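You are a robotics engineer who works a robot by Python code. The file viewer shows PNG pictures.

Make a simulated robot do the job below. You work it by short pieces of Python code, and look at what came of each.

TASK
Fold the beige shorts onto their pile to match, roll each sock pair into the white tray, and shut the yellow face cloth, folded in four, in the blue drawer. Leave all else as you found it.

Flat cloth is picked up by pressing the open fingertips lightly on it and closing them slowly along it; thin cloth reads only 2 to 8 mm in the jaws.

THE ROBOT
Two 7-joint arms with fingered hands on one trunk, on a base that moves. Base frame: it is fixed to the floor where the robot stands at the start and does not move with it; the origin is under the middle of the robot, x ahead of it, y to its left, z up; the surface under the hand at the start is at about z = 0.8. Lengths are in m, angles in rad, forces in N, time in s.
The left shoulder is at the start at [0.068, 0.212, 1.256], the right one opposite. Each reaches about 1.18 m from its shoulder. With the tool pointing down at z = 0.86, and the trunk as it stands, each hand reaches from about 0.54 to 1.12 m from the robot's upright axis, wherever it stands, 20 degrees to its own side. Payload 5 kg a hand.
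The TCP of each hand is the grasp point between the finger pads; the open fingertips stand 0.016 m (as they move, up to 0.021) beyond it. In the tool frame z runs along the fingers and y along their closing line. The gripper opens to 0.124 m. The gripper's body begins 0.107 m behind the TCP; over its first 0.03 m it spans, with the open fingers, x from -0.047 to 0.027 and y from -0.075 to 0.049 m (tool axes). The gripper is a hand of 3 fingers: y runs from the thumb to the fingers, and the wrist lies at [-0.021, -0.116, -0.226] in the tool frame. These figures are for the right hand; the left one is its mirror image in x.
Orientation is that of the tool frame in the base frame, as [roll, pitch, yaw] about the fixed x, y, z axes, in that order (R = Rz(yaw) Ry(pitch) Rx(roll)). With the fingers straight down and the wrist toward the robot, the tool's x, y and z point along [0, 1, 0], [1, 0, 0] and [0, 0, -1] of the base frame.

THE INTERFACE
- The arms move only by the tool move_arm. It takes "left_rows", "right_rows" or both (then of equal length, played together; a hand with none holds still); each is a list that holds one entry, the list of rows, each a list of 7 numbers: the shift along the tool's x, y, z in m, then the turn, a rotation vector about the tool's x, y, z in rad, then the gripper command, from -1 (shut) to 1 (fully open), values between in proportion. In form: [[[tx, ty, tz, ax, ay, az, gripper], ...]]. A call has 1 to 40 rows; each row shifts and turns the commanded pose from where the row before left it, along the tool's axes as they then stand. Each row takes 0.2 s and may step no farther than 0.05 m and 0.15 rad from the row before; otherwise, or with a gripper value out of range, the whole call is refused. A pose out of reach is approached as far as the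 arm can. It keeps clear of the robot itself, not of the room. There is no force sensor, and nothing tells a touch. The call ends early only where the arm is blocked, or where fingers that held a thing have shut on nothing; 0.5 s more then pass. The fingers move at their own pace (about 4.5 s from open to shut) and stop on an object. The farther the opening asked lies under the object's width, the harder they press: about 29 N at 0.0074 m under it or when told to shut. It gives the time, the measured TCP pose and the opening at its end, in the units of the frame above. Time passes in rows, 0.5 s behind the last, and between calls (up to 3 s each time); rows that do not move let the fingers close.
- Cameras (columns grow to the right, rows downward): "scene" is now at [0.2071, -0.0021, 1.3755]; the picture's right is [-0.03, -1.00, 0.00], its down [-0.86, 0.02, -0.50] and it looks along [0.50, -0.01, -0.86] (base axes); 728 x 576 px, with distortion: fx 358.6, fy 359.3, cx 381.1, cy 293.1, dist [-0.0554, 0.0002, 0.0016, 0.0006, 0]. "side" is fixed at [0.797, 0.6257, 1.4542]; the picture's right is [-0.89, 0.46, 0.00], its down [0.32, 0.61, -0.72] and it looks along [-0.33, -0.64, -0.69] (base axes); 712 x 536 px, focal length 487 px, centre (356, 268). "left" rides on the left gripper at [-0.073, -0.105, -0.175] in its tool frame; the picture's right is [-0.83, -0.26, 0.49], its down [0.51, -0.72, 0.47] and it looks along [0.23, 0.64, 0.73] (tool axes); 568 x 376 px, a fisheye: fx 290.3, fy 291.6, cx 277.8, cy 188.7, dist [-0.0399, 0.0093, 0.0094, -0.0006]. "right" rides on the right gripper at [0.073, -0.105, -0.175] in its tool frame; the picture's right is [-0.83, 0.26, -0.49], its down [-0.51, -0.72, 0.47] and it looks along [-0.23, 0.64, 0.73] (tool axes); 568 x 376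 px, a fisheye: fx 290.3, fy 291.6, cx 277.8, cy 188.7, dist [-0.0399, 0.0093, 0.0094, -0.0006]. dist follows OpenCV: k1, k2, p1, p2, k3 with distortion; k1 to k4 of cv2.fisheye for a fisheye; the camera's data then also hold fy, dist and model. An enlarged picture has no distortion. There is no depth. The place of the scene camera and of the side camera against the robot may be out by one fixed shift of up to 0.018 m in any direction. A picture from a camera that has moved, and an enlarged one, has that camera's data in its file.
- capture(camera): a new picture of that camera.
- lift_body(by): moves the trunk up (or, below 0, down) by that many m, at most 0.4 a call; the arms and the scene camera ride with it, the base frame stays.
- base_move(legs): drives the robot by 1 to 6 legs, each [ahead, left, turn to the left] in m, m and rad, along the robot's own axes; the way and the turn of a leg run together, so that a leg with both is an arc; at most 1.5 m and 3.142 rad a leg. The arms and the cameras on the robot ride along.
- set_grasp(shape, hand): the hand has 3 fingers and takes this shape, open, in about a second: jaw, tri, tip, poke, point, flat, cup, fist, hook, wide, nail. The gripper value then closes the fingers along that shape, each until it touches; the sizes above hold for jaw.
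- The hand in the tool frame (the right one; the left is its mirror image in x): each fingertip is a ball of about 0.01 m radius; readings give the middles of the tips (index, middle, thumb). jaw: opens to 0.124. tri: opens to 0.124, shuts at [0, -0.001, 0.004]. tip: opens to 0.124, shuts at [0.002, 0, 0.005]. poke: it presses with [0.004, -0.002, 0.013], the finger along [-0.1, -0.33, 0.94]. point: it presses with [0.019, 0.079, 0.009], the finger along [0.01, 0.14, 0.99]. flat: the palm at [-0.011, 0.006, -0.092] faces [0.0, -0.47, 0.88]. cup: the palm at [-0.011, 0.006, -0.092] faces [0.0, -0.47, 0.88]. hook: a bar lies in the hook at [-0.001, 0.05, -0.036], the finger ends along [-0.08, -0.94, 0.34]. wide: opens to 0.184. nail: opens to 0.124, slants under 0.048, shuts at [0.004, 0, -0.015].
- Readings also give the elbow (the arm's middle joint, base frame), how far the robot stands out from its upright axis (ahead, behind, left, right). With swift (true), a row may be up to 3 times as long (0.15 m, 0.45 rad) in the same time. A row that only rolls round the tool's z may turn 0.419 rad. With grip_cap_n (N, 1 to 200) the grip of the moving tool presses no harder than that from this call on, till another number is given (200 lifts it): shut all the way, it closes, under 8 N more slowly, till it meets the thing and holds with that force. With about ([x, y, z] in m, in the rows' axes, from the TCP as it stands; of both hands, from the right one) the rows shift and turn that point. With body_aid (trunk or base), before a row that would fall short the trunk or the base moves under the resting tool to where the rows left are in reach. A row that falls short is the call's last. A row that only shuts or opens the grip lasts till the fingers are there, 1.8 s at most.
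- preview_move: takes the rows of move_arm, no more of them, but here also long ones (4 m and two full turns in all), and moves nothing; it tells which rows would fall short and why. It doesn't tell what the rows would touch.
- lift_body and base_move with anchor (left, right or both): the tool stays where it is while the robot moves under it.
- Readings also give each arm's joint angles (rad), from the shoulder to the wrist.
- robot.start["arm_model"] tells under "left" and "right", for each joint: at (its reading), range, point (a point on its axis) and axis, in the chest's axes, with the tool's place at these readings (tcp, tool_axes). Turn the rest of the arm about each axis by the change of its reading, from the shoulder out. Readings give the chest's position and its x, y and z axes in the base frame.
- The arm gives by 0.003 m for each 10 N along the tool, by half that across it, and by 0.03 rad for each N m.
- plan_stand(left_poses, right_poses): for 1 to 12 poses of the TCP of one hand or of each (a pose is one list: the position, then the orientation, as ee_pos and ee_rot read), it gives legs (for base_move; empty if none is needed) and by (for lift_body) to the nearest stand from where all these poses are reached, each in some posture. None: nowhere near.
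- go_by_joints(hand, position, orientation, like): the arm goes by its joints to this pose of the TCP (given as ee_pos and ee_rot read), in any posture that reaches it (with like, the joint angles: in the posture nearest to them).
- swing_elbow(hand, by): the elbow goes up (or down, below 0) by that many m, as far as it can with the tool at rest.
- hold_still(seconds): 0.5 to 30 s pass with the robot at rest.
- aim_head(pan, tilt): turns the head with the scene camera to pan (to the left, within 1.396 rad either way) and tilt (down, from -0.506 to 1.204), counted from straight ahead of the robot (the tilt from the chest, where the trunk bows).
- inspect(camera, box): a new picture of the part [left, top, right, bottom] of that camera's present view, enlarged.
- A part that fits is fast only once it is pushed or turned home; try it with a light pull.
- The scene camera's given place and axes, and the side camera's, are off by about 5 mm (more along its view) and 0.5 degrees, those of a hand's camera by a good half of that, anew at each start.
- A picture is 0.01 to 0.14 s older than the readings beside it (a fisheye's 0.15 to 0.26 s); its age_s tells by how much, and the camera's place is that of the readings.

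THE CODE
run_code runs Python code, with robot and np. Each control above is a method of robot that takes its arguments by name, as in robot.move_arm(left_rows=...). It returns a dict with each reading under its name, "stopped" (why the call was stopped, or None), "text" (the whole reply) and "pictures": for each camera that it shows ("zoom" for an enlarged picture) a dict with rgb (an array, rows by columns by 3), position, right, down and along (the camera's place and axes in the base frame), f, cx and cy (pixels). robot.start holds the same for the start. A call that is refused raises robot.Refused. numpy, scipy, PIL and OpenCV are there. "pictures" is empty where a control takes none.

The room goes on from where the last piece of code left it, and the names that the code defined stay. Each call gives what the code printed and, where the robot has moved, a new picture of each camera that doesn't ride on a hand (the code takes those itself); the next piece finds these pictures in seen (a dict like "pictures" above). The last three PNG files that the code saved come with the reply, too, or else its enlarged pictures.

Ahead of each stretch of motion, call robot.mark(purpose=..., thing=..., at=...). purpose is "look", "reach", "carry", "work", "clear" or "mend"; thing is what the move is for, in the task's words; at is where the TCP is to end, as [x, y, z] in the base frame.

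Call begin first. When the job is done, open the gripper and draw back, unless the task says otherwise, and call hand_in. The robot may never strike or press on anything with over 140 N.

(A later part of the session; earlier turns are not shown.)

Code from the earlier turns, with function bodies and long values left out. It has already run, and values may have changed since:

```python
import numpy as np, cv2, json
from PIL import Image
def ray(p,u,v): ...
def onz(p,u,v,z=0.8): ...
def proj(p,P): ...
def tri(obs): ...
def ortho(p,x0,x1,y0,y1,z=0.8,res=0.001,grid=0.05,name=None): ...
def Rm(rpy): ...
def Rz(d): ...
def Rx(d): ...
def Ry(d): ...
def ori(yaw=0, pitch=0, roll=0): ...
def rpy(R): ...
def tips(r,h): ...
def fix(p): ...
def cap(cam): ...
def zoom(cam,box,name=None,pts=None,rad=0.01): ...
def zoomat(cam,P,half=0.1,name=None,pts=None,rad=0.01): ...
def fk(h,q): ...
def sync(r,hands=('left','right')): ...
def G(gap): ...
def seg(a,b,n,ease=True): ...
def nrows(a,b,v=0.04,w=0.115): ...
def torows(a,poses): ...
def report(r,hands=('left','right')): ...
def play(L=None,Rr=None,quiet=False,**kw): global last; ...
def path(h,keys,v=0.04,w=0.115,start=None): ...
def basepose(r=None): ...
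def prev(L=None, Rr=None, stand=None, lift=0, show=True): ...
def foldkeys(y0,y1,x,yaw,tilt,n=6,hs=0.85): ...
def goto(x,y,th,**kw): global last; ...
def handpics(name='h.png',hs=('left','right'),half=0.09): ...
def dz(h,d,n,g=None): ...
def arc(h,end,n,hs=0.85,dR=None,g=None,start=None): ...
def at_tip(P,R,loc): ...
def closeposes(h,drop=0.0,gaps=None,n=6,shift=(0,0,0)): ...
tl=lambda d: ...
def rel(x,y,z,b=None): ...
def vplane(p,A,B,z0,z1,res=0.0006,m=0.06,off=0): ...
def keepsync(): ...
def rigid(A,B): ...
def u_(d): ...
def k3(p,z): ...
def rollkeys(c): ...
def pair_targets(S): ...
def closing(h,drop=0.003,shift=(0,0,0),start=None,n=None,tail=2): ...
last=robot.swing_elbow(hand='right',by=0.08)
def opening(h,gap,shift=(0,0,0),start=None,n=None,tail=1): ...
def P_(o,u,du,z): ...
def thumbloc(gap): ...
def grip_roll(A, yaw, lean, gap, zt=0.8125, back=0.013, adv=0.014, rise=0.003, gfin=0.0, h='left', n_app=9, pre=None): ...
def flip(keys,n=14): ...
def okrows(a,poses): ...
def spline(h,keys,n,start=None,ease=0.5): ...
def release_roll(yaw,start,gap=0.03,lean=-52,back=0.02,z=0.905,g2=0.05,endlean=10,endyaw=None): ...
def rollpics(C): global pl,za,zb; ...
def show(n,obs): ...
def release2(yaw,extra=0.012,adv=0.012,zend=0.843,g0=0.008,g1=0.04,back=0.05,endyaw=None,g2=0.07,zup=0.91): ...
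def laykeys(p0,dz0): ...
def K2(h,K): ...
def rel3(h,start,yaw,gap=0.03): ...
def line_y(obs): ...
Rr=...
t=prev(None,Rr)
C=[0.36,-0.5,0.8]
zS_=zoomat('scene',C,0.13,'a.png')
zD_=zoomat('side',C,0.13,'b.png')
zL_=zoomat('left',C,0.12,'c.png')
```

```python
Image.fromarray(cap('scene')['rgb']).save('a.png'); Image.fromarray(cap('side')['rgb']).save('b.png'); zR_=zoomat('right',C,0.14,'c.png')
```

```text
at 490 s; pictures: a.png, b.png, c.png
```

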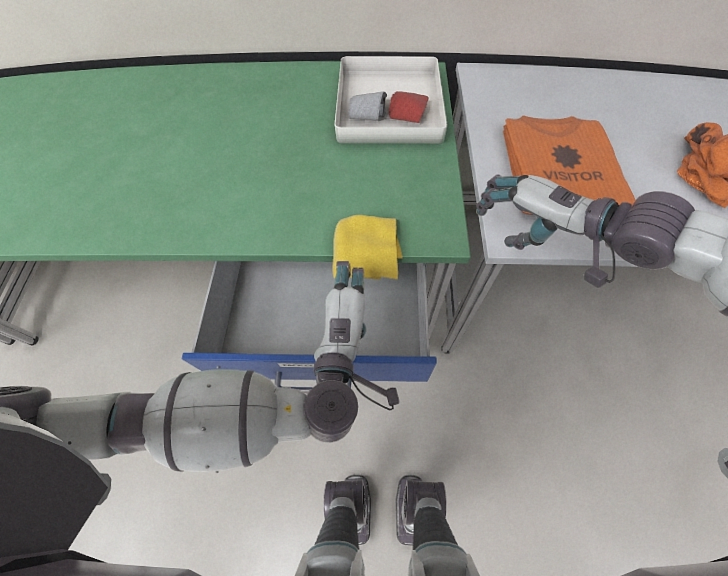

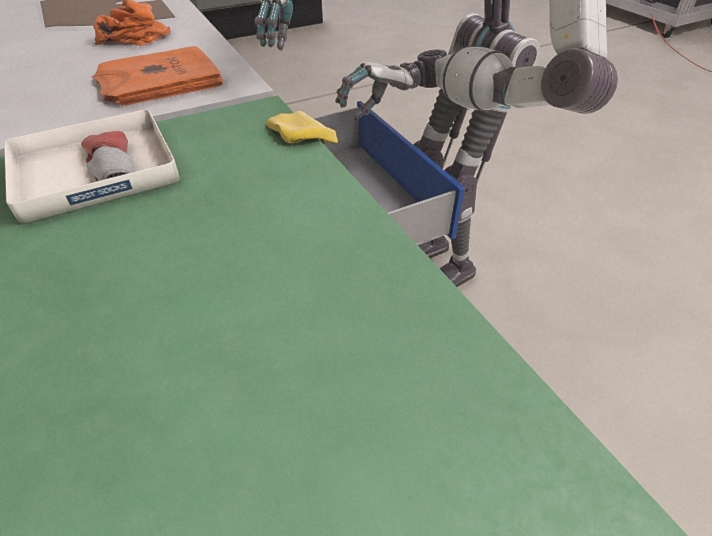

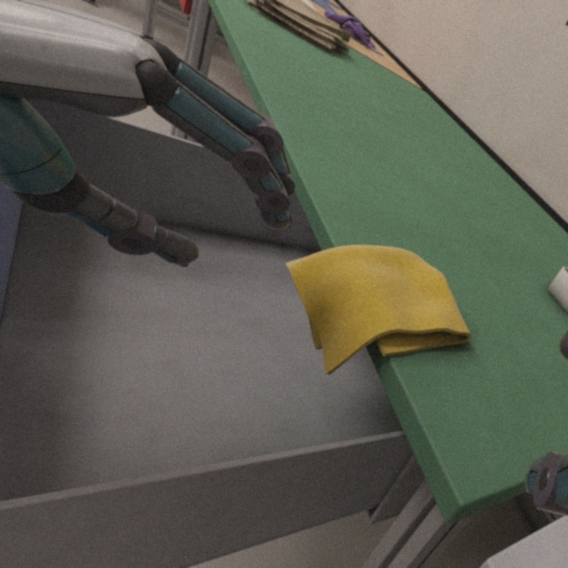

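```python
print('T',tri([(zS_,527,429),(zD_,551,340),(zL_,353,269),(zR_,329,373)]))
print('T hands',tri([(zL_,353,269),(zR_,329,373)]))
print('T scene+left',tri([(zL_,353,269),(zS_,527,429)]))
print('B',tri([(zS_,551,322),(zL_,331,209),(zR_,386,355)]))
print('IL',tri([(zS_,441,431),(zL_,305,304),(zR_,318,349)]))
print('farfold',tri([(zS_,518,123),(zR_,467,335)]))
# free edge of the top layer: intersect right-camera rays with the vertical sheet seen by the scene camera
for uv in [(329,373),(345,357),(360,345),(385,334),(410,331),(440,332),(467,335)]:
    best=None
    for s in [(527,429),(528,400),(526,370),(524,340),(522,310),(520,280),(518,250),(518,220),(519,190),(520,160),(518,123)]:
        P,e=tri([(zR_,*uv),(zS_,*s)])
        if best is None or e[0]<best[1]: best=(P,e[0])
    print(uv,best)
zR2=zoomat('right',[0.35,-0.55,0.79],0.07,'a.png'); zL2=zoomat('left',[0.33,-0.54,0.78],0.06,'b.png')
```

```text
T (array([ 0.2932, -0.5557,  0.7545]), [0.02492631519844773, 0.06032780933349194, 0.02149098700663673, 0.018444649245519095])
T hands (array([ 0.3057, -0.5698,  0.7672]), [4.38415989553636e-05, 4.384159895545752e-05])
T scene+left (array([ 0.308 , -0.5711,  0.7662]), [0.0011506981465197483, 0.0011506981465199322])
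B (array([ 0.3427, -0.5811,  0.8   ]), [0.0014317197942947933, 0.0009223125800029596, 0.001037490662061195])
IL (array([ 0.3088, -0.5317,  0.7594]), [0.00200765564168366, 0.0012334813602476223, 0.0009956183070646074])
farfold (array([ 0.4368, -0.5668,  0.8179]), [0.003585060272041532, 0.003585060272041655])
(329, 373) (array([ 0.305, -0.572,  0.77 ]), 0.0007282360035792356)
(345, 357) (array([ 0.3109, -0.5718,  0.7892]), 0.0009074319924468314)
(360, 345) (array([ 0.319 , -0.5705,  0.8027]), 0.0015504594575869704)
(385, 334) (array([ 0.3395, -0.5684,  0.8159]), 0.0002796391315114381)
(410, 331) (array([ 0.3658, -0.5665,  0.8201]), 0.002425089009109668)
(440, 332) (array([ 0.3985, -0.5672,  0.8207]), 0.0020660278875025495)
(467, 335) (array([ 0.4368, -0.5668,  0.8179]), 0.003585060272041655)
at 490 s; pictures: a.png, b.png
```

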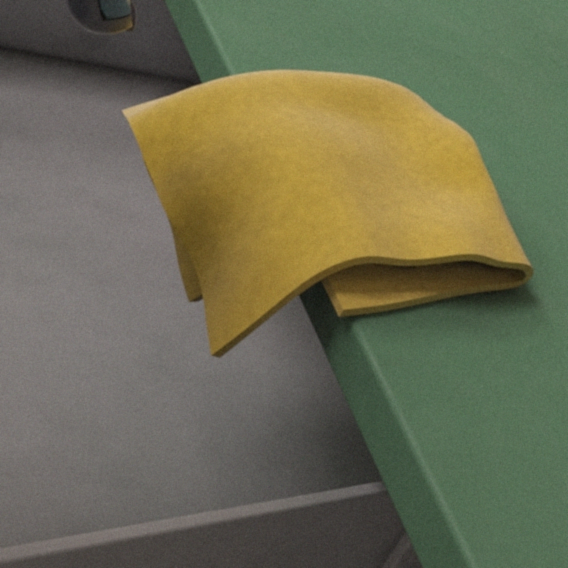

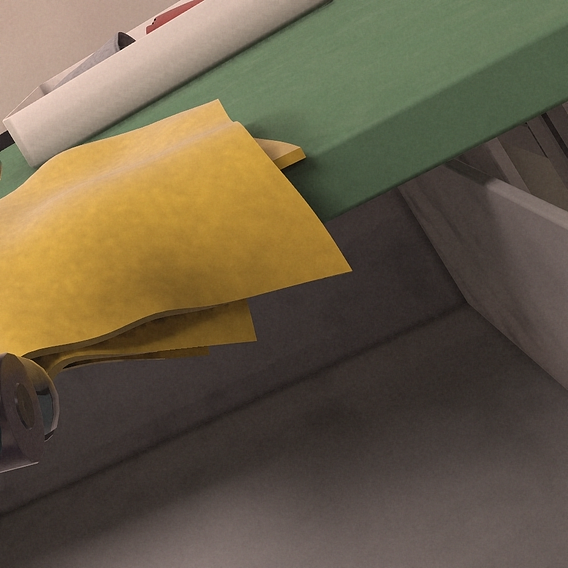

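```python
R48=ori(0,48); yT=-0.554
def tcp_from_thumb(T,R,gap): return np.array(T,float)-R@thumbloc(max(gap,0.004))
p0=tcp_from_thumb([0.320,yT,0.748],R48,0.11); print(p0)
RL=lambda phi,lean,yaw=0: Rx(-phi)@ori(yaw,lean)
Lk=[(np.array([0.29,yT,0.81]),R48),(p0,R48),(np.array([0.304,yT,0.813]),R48),(np.array([0.37,yT,0.93]),ori(0,25)),(np.array([0.50,yT,0.93]),RL(10,-15)),
    (np.array([0.567,-0.56,1.09]),RL(35,-30)),(np.array([0.567,-0.44,0.95]),RL(35,-35)),(np.array([0.567,-0.53,0.84]),RL(10,-45))]
prev(L=Lk)
Rk=[(np.array([0.35,-0.575,0.80]),ori(45,48)),(np.array([0.335,-0.56,1.09]),ori(60,35)),(np.array([0.335,-0.44,0.95]),ori(60,35)),(np.array([0.335,-0.53,0.82]),ori(45,48))]
prev(Rr=Rk)
print([ (j['at'],j['range']) for j in robot.start['arm_model']['left']['joints']] if 'joints' in robot.start['arm_model']['left'] else robot.start['arm_model']['left'])
```

```text
[ 0.3605 -0.554   0.7997]
every row is in reach
every row is in reach
{'at': [0.74805, 0.65589, -0.20036, 2.25497, 0.51871, -1.69524, 0.53809], 'range': [[-1.15192, 2.96706], [-0.40143, 2.56563], [-2.56563, 2.56563], [0.03491, 2.51327], [-2.86234, 2.86234], [-2.00713, 2.00713], [-3.00197, 3.00197]], 'point': [[0.02, 0.1279, 0.0], [0.02, 0.2117, 0.0], [0.0974, 0.2993, -0.0834], [0.3066, 0.4979, -0.2572], [0.3794, 0.4395, -0.1451], [0.4635, 0.2871, 0.0996], [0.5124, 0.2872, 0.0745]], 'axis': [[0.0, -1.0, 0.0], [0.733, 0.0, 0.6802], [-0.539, -0.6099, 0.5809], [0.2607, -0.7766, -0.5735], [-0.2801, 0.5077, -0.8148], [-0.2316, -0.8594, -0.4558], [-0.8896, -0.0025, 0.4567]], 'slides': [False, False, False, False, False, False, False], 'tcp': [0.666, 0.2663, -0.053], 'tool_axes': [[-0.0028, 1.0, -0.0001], [0.9001, 0.0026, 0.4356], [0.4356, 0.0011, -0.9001]]}
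at 490 s; pictures: scene, side
```

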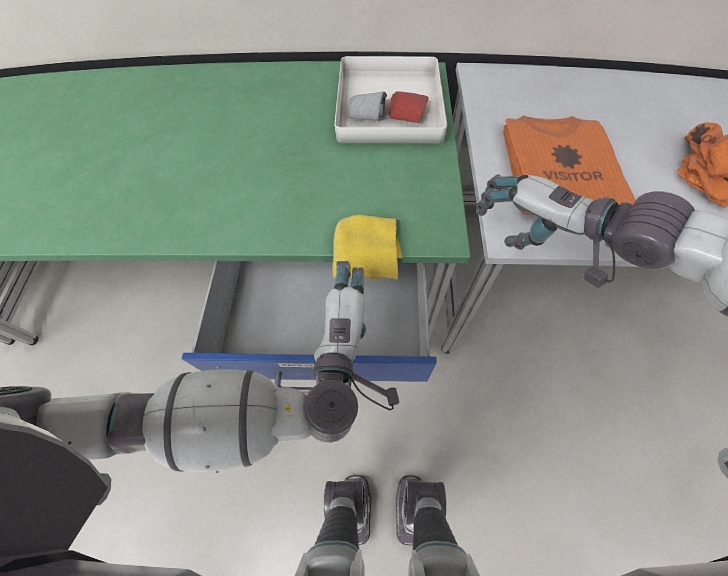

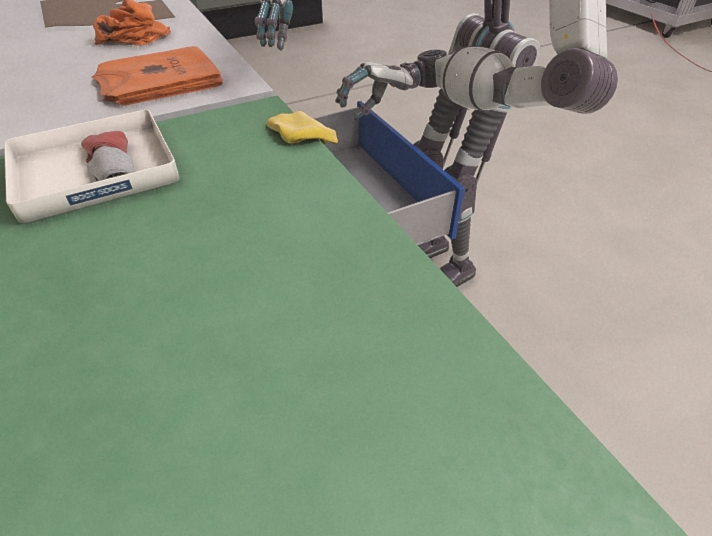

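```python
robot.mark(purpose='mend',thing='yellow face cloth',at=[0.3605,-0.554,0.80])
keys=[(np.array([0.275,-0.535,0.822]),R48,G(0.088)),(tcp_from_thumb([0.282,yT,0.751],R48,0.105),R48,G(0.105)),(p0,R48,G(0.11))]
A=spline('left',keys,13)
for a in A:
    g=(a[2]+1)/2*0.124; th=a[0]+a[1]@thumbloc(g); fi=a[0]+a[1]@np.array([0,g/2+0.0105,0.005]); print(np.round(th,3),np.round(fi,3),round(g,3))
play(L=A)
zR2=zoomat('right',[0.33,-0.55,0.79],0.07,'a.png'); zL2=zoomat('left',[0.33,-0.55,0.78],0.07,'b.png')
```

```text
[ 0.205 -0.486  0.799] [ 0.278 -0.486  0.88 ] 0.088
[ 0.21  -0.496  0.796] [ 0.283 -0.496  0.877] 0.088
[ 0.216 -0.507  0.793] [ 0.289 -0.507  0.873] 0.088
[ 0.224 -0.517  0.788] [ 0.297 -0.517  0.869] 0.088
[ 0.233 -0.528  0.783] [ 0.306 -0.528  0.864] 0.088
[ 0.238 -0.536  0.771] [ 0.322 -0.536  0.865] 0.105
[ 0.25  -0.544  0.764] [ 0.335 -0.544  0.857] 0.105
[ 0.264 -0.55   0.756] [ 0.348 -0.55   0.85 ] 0.105
[ 0.278 -0.554  0.752] [ 0.362 -0.554  0.845] 0.105
[ 0.289 -0.554  0.749] [ 0.377 -0.554  0.846] 0.11
[ 0.301 -0.554  0.748] [ 0.389 -0.554  0.845] 0.11
[ 0.312 -0.554  0.748] [ 0.4   -0.554  0.845] 0.11
[ 0.32  -0.554  0.748] [ 0.408 -0.554  0.845] 0.11
t 492.9 stopped None base [-0.2185, -0.5545, 0.007] chest [-0.221, -0.5495, 1.3707]
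left pos [ 0.3604 -0.5543  0.8003] err mm [-0.1 -0.3  0.6] rot [-0.001 -0.004  0.004] gap 0.1116 tipz [0.8437 0.8446 0.7486] elbow [-0.0041, -0.1249, 0.9859] q [0.651, 0.531, -1.463, 1.806, -0.995, -1.323, 1.768]
at 493 s; pictures: scene, side, a.png, b.png
```

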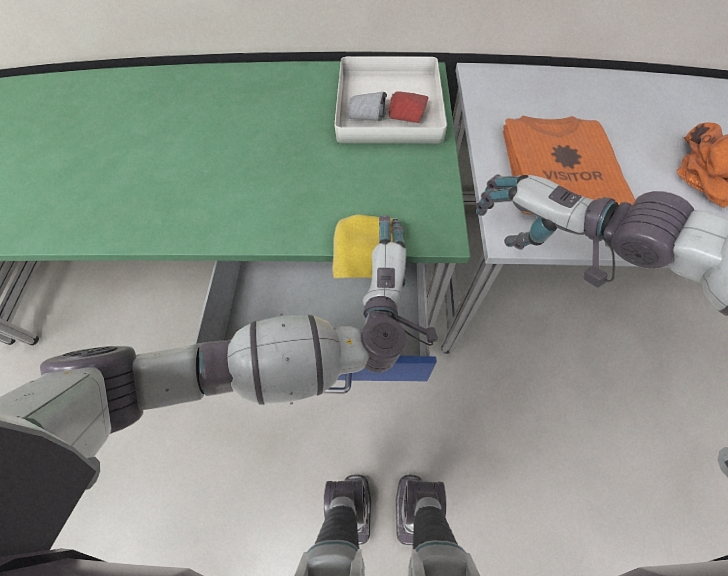

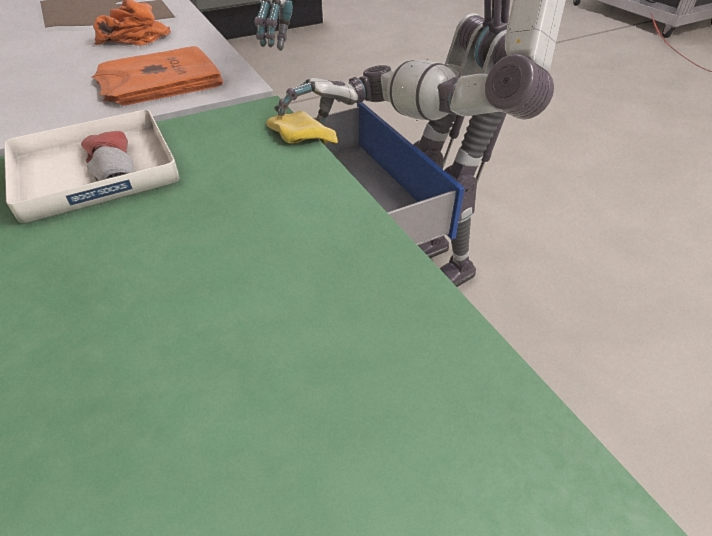

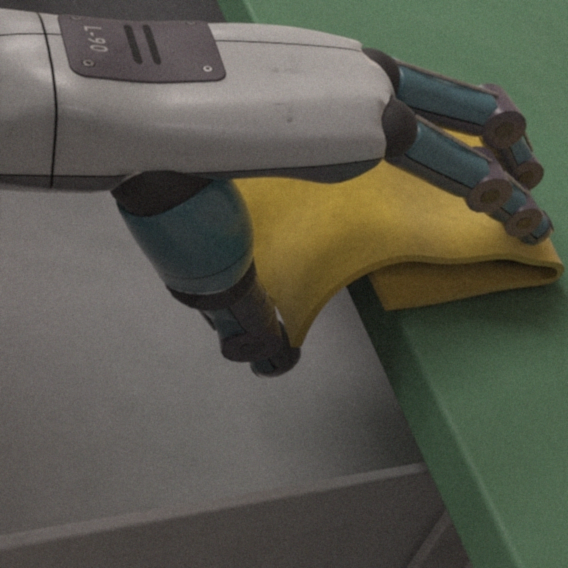

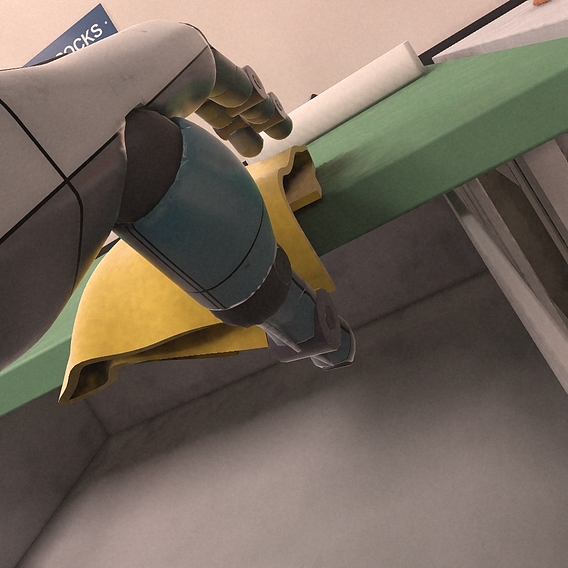

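```python
print(tri([(zR2,298,347),(zL2,333,290)]), tips(last,'left'))
print('B',tri([(zR2,385,308),(zL2,320,196)]))
zR3=zoomat('right',[0.32,-0.56,0.765],0.04,'a.png',pts=tips(last,'left')[2]); zL3=zoomat('left',[0.32,-0.56,0.765],0.04,'b.png',pts=tips(last,'left')[2])
```

```text
(array([ 0.3146, -0.5709,  0.7682]), [0.0005648889220304518, 0.000564888922030392]) [[ 0.4079 -0.5629  0.8437]
 [ 0.4066 -0.5382  0.8446]
 [ 0.3195 -0.5542  0.7486]]
B (array([ 0.3383, -0.581 ,  0.802 ]), [0.00015265064619961608, 0.0001526506461996976])
at 493 s; pictures: a.png, b.png
```

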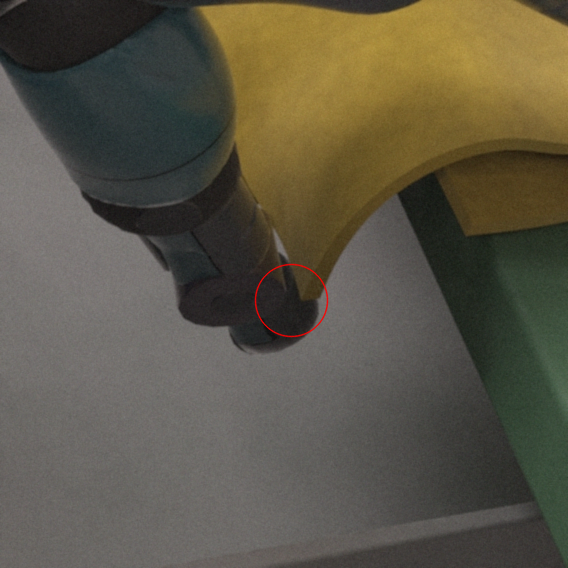

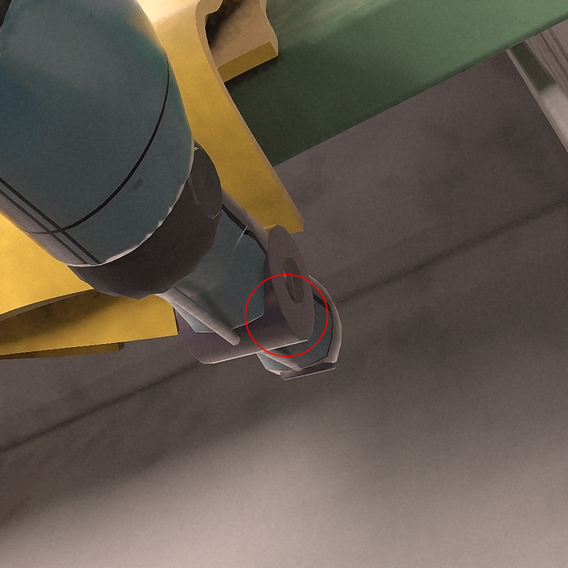

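```python
def thumbpath(pts,n,yaw=0):
    pts=np.array(pts,float); s=np.linspace(0,len(pts)-1,n+1)[1:]; out=[]
    from scipy.interpolate import PchipInterpolator as PI
    f=PI(np.arange(len(pts)),pts)
    for x,y,z,lean,gap in f(s):
        R=ori(yaw,lean); out.append([tcp_from_thumb([x,y,z],R,gap),R,G(gap if gap>0.007 else 0)])
    return out
A=thumbpath([(0.320,yT,0.748,48,0.11),(0.319,yT,0.760,50,0.098),(0.313,yT,0.772,53,0.086),(0.306,yT,0.784,56,0.073),(0.301,yT,0.795,58,0.06)],9)
robot.mark(purpose='mend',thing='yellow face cloth',at=[float(v) for v in A[-1][0]])
play(L=A)
zR3=zoomat('right',[0.31,-0.56,0.80],0.06,'a.png',pts=tips(last,'left')[2]); zL3=zoomat('left',[0.31,-0.56,0.80],0.05,'b.png',pts=tips(last,'left')[2])
```

```text
t 495.2 stopped None base [-0.2185, -0.5545, 0.007] chest [-0.2206, -0.5495, 1.3703]
left pos [ 0.3185 -0.5546  0.8318] err mm [-0.1 -0.6  0.1] rot [-0.002  0.002 -0.001] gap 0.0628 tipz [0.863 0.863 0.795] elbow [-0.0232, -0.118, 0.9799] q [0.609, 0.548, -1.511, 1.852, -1.218, -1.421, 1.805]
at 495 s; pictures: scene, side, a.png, b.png
```

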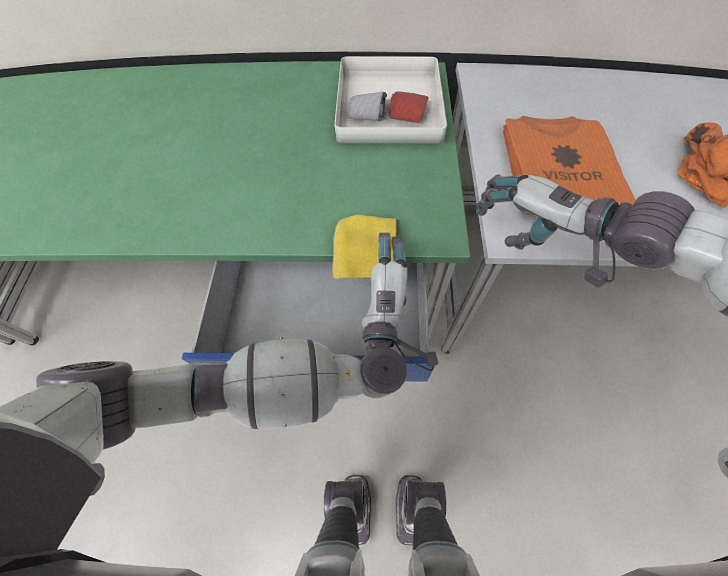

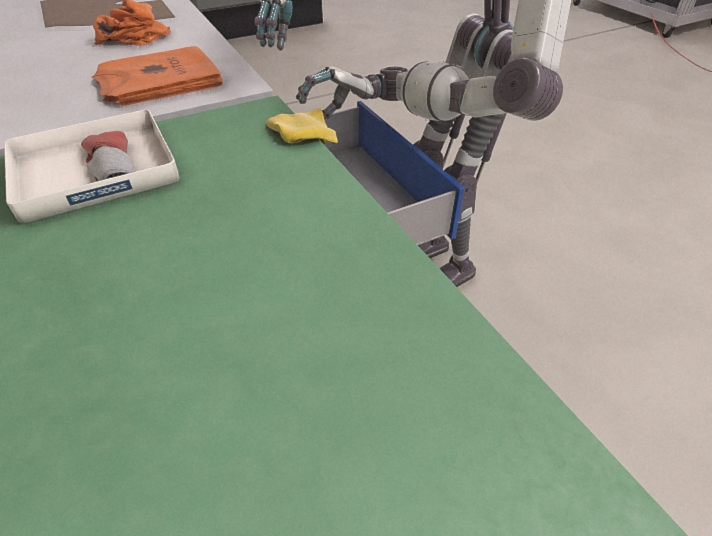

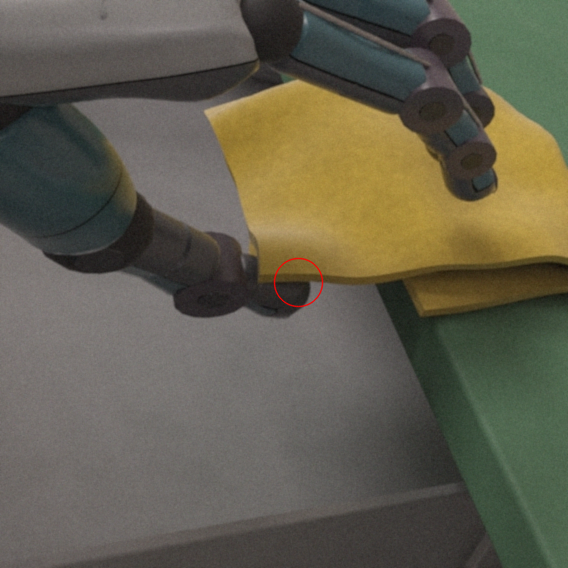

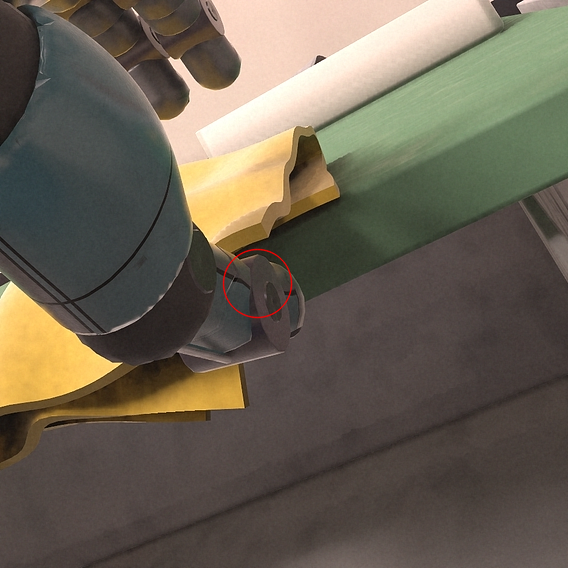

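```python
A=thumbpath([(0.301,yT,0.795,58,0.06),(0.305,yT,0.803,57,0.03),(0.309,yT,0.810,55,0.0)],11); A+=[A[-1]]*2
robot.mark(purpose='mend',thing='yellow face cloth',at=[0.49,-0.554,0.94])
r=play(L=A)
if 0.001<r['left_finger_gap']<0.009 or True:
    zR3=zoomat('right',[0.31,-0.56,0.81],0.06,'a.png'); zL3=zoomat('left',[0.31,-0.56,0.81],0.05,'b.png')
```

```text
t 498.3 stopped None base [-0.2185, -0.5545, 0.007] chest [-0.2206, -0.5495, 1.3703]
left pos [ 0.312  -0.5548  0.8227] err mm [-0.5 -0.8 -0.1] rot [-0.002 -0.004  0.   ] gap 0.0 tipz [0.8236 0.8239 0.8115] elbow [-0.028, -0.117, 0.978] q [0.597, 0.55, -1.504, 1.864, -1.18, -1.412, 1.789]
at 498 s; pictures: scene, side, a.png, b.png
```

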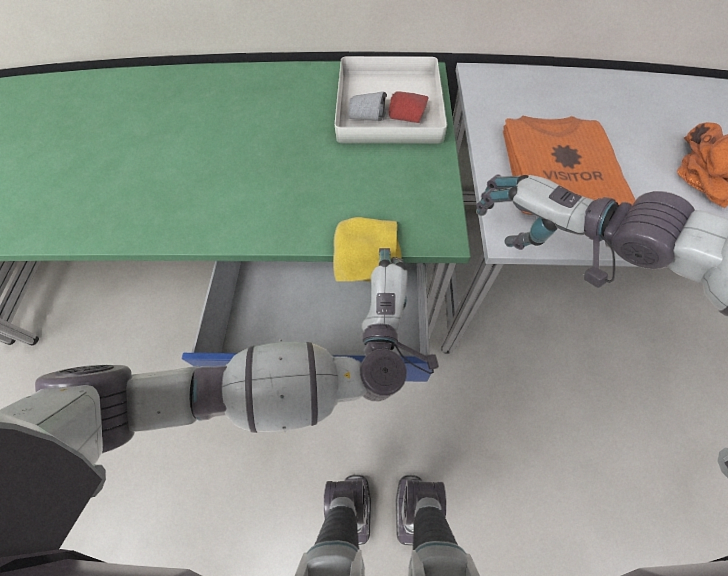

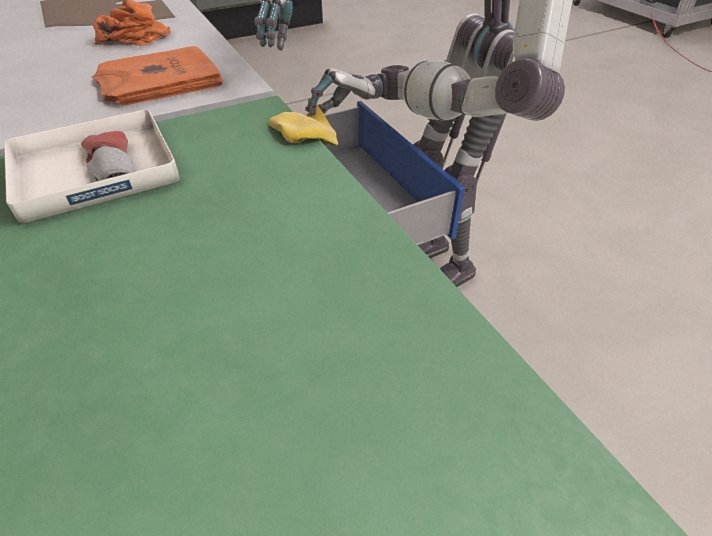

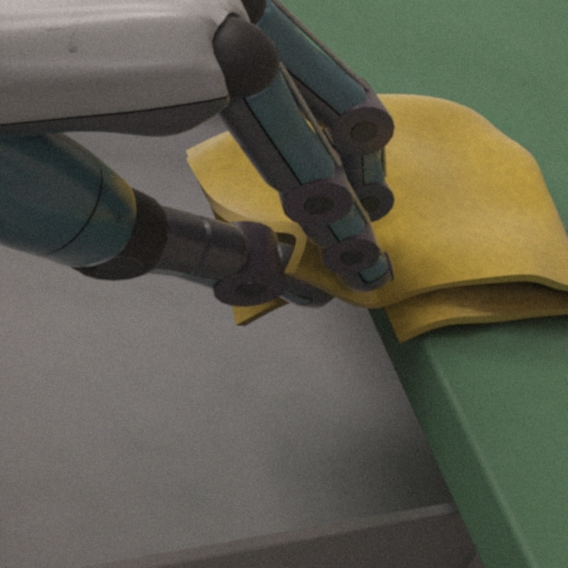

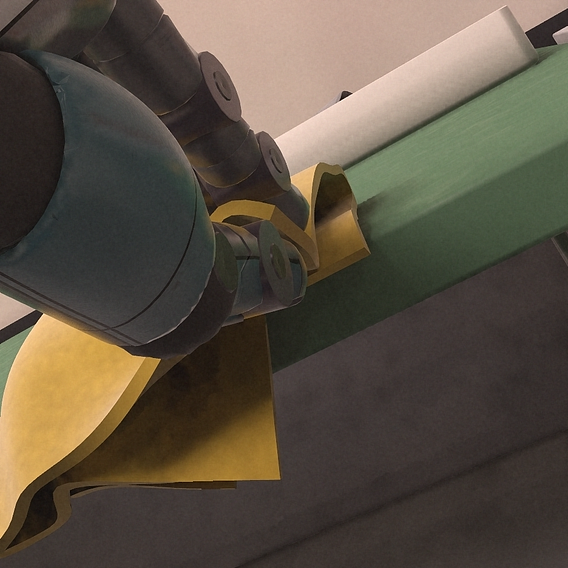

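```python
A=spline('left',[(np.array([0.338,yT,0.885]),ori(0,38),-1),(np.array([0.41,yT,0.94]),RL(5,12),-1),(np.array([0.49,-0.55,0.945]),RL(10,-15),-1)],14)
play(L=A)
zR3=zoomat('right',[0.38,-0.54,0.83],0.11,'a.png'); zS3=zoomat('scene',[0.40,-0.52,0.84],0.14,'b.png'); zD3=zoomat('side',[0.42,-0.52,0.85],0.14,'c.png')
```

```text
t 501.8 stopped None base [-0.2185, -0.5545, 0.007] chest [-0.2202, -0.5497, 1.3704]
left pos [ 0.4903 -0.5504  0.9456] err mm [ 0.3 -0.4  0.6] rot [-0.002  0.005 -0.002] gap 0.0 tipz [0.9417 0.9381 0.9457] elbow [0.155, -0.1541, 1.105] q [1.073, 0.45, -1.002, 1.637, 0.77, -1.436, 0.955]
at 502 s; pictures: scene, side, a.png, b.png, c.png
```

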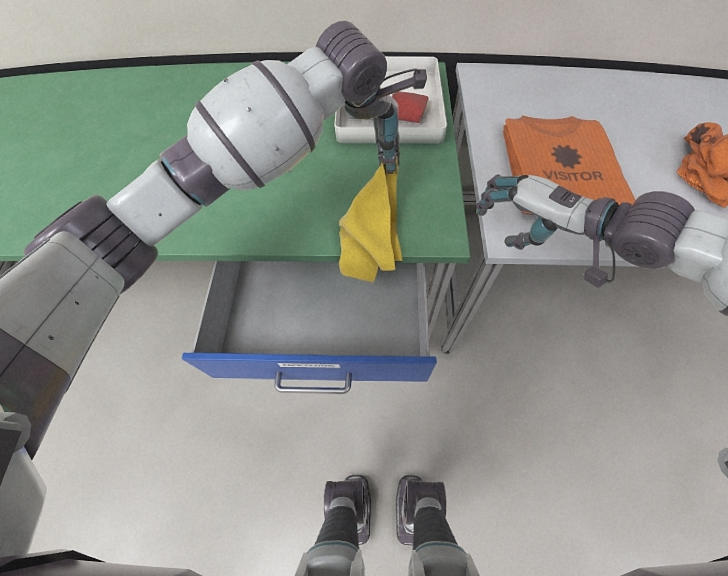

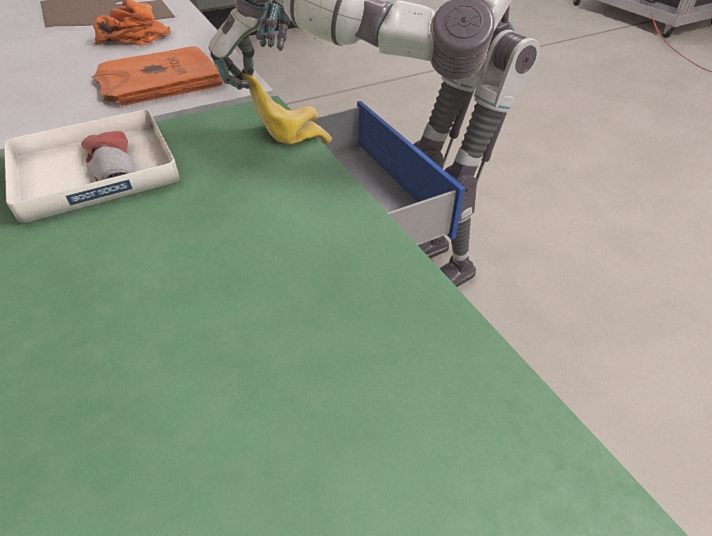

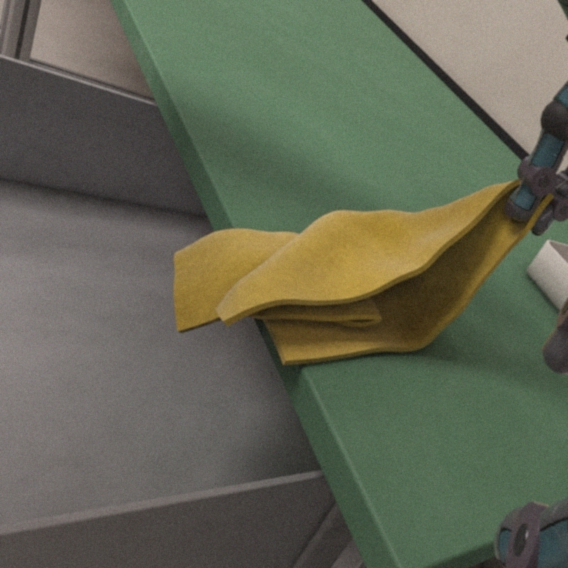

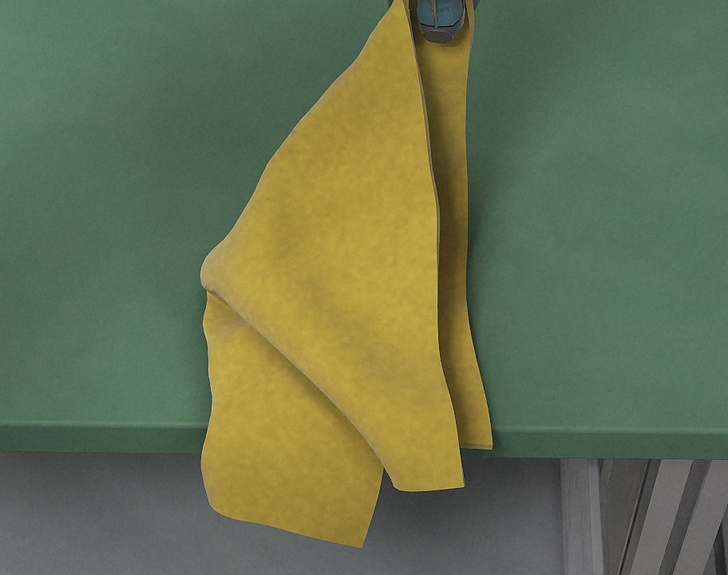

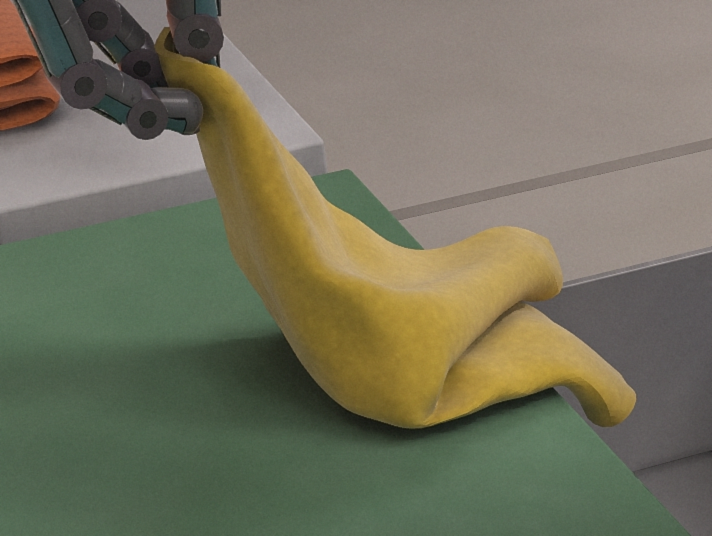

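```python
def edge3(pa,pts,pb,line):
    line=np.array(line,float); s=np.linspace(0,len(line)-1,200)
    L=np.stack([np.interp(s,np.arange(len(line)),line[:,i]) for i in (0,1)],1)
    for uv in pts:
        res=[tri([(pa,*uv),(pb,*q)]) for q in L]; k=int(np.argmin([e[0] for P,e in res])); print(uv,np.round(res[k][0],4),round(res[k][1][0],4))
print('B',tri([(zS3,491,449),(zR3,284,363)])); print('IR',tri([(zS3,362,547),(zR3,179,330)]))
print('flap'); edge3(zR3,[(224,323),(260,308),(300,303),(350,298),(400,276),(450,243)],zS3,[(463,487),(455,420),(440,360),(437,290),(438,220),(428,130),(412,20)])
print('B edge'); edge3(zR3,[(284,363),(330,358),(380,350),(420,348),(470,300)],zS3,[(491,449),(486,400),(474,350),(467,290),(467,220),(466,100),(472,20)])
zR4=zoomat('right',[0.35,-0.56,0.815],0.055,'a.png'); zL4=zoomat('left',[0.37,-0.54,0.82],0.12,'b.png')
```

```text
B (array([ 0.3324, -0.5807,  0.8033]), [0.0014338473298329906, 0.0014338473298329386])
IR (array([ 0.2945, -0.5185,  0.7725]), [0.001637815986527164, 0.0016378159865272455])
flap
(224, 323) [ 0.2965 -0.5661  0.8237] 0.0033
(260, 308) [ 0.3107 -0.5642  0.8337] 0.0
(300, 303) [ 0.3353 -0.5609  0.8374] 0.0001
(350, 298) [ 0.3718 -0.555   0.8406] 0.0002
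(400, 276) [ 0.4019 -0.5538  0.8643] 0.0001
(450, 243) [ 0.4311 -0.5502  0.8981] 0.0002
B edge
(284, 363) [ 0.3324 -0.5807  0.8033] 0.0014
(330, 358) [ 0.363  -0.5785  0.8049] 0.0001
(380, 350) [ 0.4052 -0.572   0.8067] 0.0001
(420, 348) [ 0.4432 -0.5704  0.8079] 0.0001
(470, 300) [ 0.4644 -0.5684  0.8606] 0.0002
at 503 s; pictures: a.png, b.png
```

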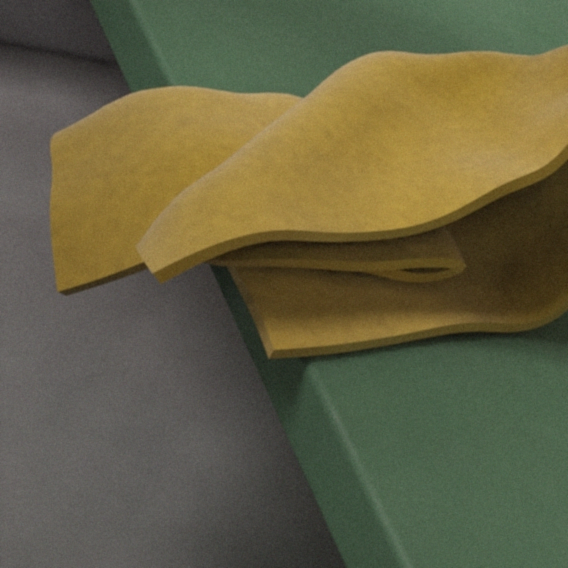

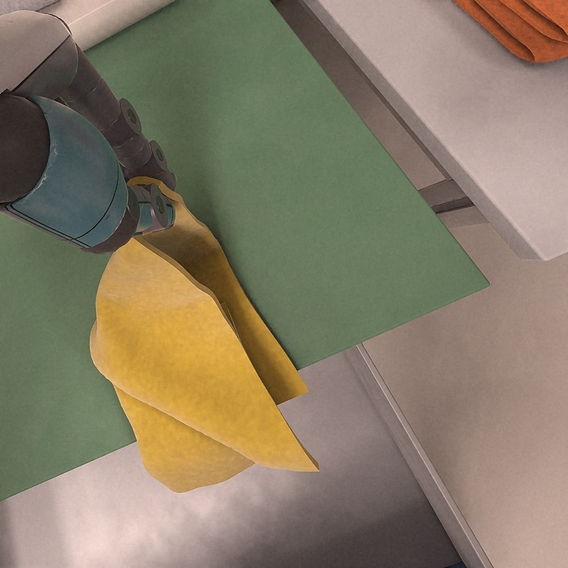

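```python
RB=ori(40,42); gB=0.036
def tcp_from_fing(F,R,gap): return np.array(F,float)-R@np.array([0,max(gap,0.0)/2+0.0105,0.005])
F0=np.array([0.3655,-0.557,0.8085])
keys=[(tcp_from_fing([0.345,-0.63,0.855],RB,gB),RB,G(gB)),(tcp_from_fing([0.357,-0.585,0.820],RB,gB),RB,G(gB)),(tcp_from_fing([0.3645,-0.561,0.8155],RB,gB),RB,G(gB))]
A=spline('right',keys,12)+[[tcp_from_fing(F0+[0,0,0.003],RB,gB),RB,G(gB)],[tcp_from_fing(F0,RB,gB),RB,G(gB)]]
for a in A:
    g=(a[2]+1)/2*0.124; th=a[0]+a[1]@thumbloc(g); fi=a[0]+a[1]@np.array([0,g/2+0.0105,0.005]); print(np.round(th,3),np.round(fi,3),round(g,3))
t=prev(Rr=A)
if t.startswith('every'):
    robot.mark(purpose='mend',thing='yellow face cloth',at=[float(v) for v in A[-1][0]])
    play(Rr=A); print(tips(last,'right'))
    zR4=zoomat('right',[0.345,-0.57,0.80],0.055,'a.png'); zL4=zoomat('left',[0.345,-0.57,0.81],0.07,'b.png')
```

```text
[ 0.312 -0.772  0.918] [ 0.349 -0.736  0.943] 0.036
[ 0.312 -0.764  0.91 ] [ 0.348 -0.728  0.936] 0.036
[ 0.311 -0.753  0.9  ] [ 0.347 -0.719  0.927] 0.036
[ 0.311 -0.739  0.887] [ 0.347 -0.706  0.916] 0.036
[ 0.311 -0.722  0.872] [ 0.346 -0.69   0.904] 0.036
[ 0.311 -0.703  0.856] [ 0.346 -0.673  0.889] 0.036
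[ 0.312 -0.683  0.839] [ 0.345 -0.654  0.874] 0.036
[ 0.312 -0.663  0.822] [ 0.345 -0.635  0.859] 0.036
[ 0.314 -0.643  0.804] [ 0.347 -0.616  0.842] 0.036
[ 0.321 -0.623  0.787] [ 0.354 -0.595  0.825] 0.036
[ 0.327 -0.604  0.78 ] [ 0.36  -0.577  0.818] 0.036
[ 0.332 -0.588  0.778] [ 0.365 -0.561  0.816] 0.036
[ 0.333 -0.584  0.774] [ 0.366 -0.557  0.812] 0.036
[ 0.333 -0.584  0.771] [ 0.366 -0.557  0.808] 0.036
every row is in reach
t 505.8 stopped None base [-0.2185, -0.5545, 0.007] chest [-0.2211, -0.5497, 1.3704]
right pos [ 0.3467 -0.572   0.7949] err mm [-0.   0.8  1.8] rot [ 0.005 -0.007 -0.002] gap 0.0348 tipz [0.8103 0.8098 0.7721] elbow [-0.159, -1.016, 0.963] q [0.202, 0.609, -0.682, 1.843, 0.175, -0.08, 0.312]
[[ 0.3605 -0.5506  0.8103]
 [ 0.3754 -0.5687  0.8098]
 [ 0.3323 -0.5843  0.7721]]
at 506 s; pictures: scene, side, a.png, b.png
```

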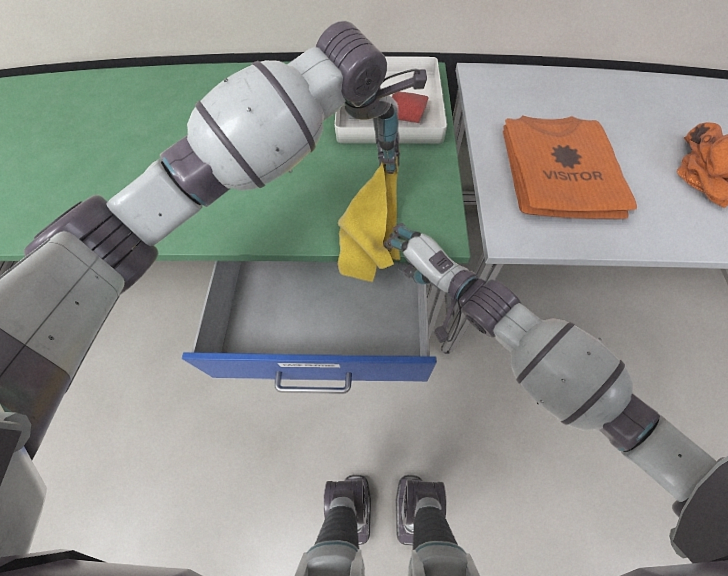

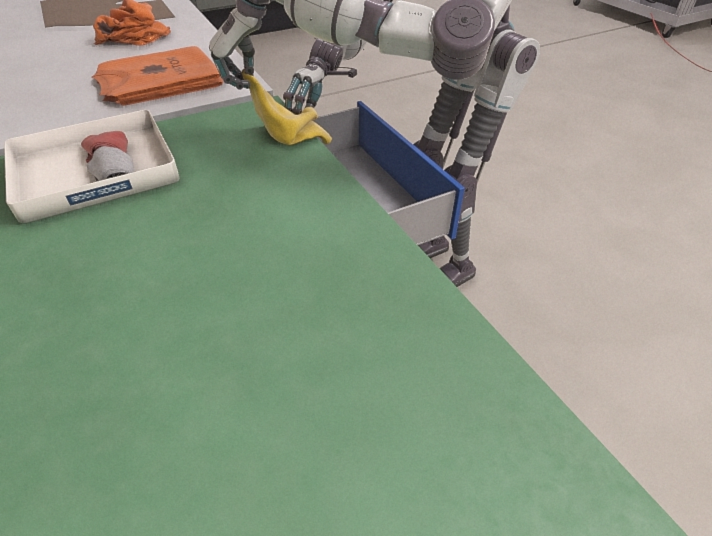

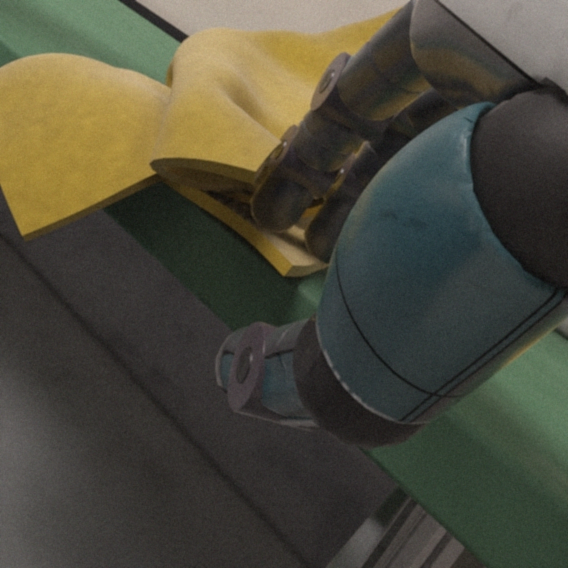

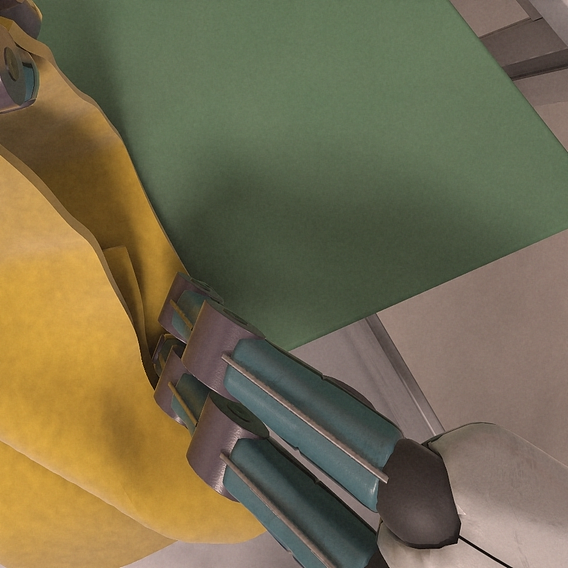

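```python
F1=np.array([0.3450,-0.5742,0.8095]); n=8; A=[]
for i in range(n+3):
    s=min(1,(i+1)/n); g=gB*(1-s); s2=min(1,max(0,(i+0.3)/n))
    A.append([tcp_from_fing(F0+(F1-F0)*s2+[0,0,0.002*(s2>=1)],RB,gB*(1-s2)),RB,G(g if g>0.007 else 0)])
play(Rr=A); print(tips(last,'right'))
zR4=zoomat('right',[0.335,-0.58,0.805],0.055,'a.png'); zL4=zoomat('left',[0.335,-0.58,0.81],0.07,'b.png'); zS4=zoomat('scene',[0.335,-0.57,0.81],0.07,'c.png')
```

```text
t 508.5 stopped None base [-0.2185, -0.5545, 0.007] chest [-0.2211, -0.5496, 1.3704]
right pos [ 0.3368 -0.5812  0.8096] err mm [0.3 0.2 1.4] rot [ 0.004 -0.005  0.   ] gap 0.0044 tipz [0.8151 0.8104 0.7968] elbow [-0.169, -1.028, 0.969] q [0.18, 0.637, -0.663, 1.894, 0.178, -0.099, 0.318]
[[ 0.3419 -0.5657  0.8151]
 [ 0.3537 -0.5873  0.8104]
 [ 0.3296 -0.5869  0.7968]]
at 509 s; pictures: scene, side, a.png, b.png, c.png
```

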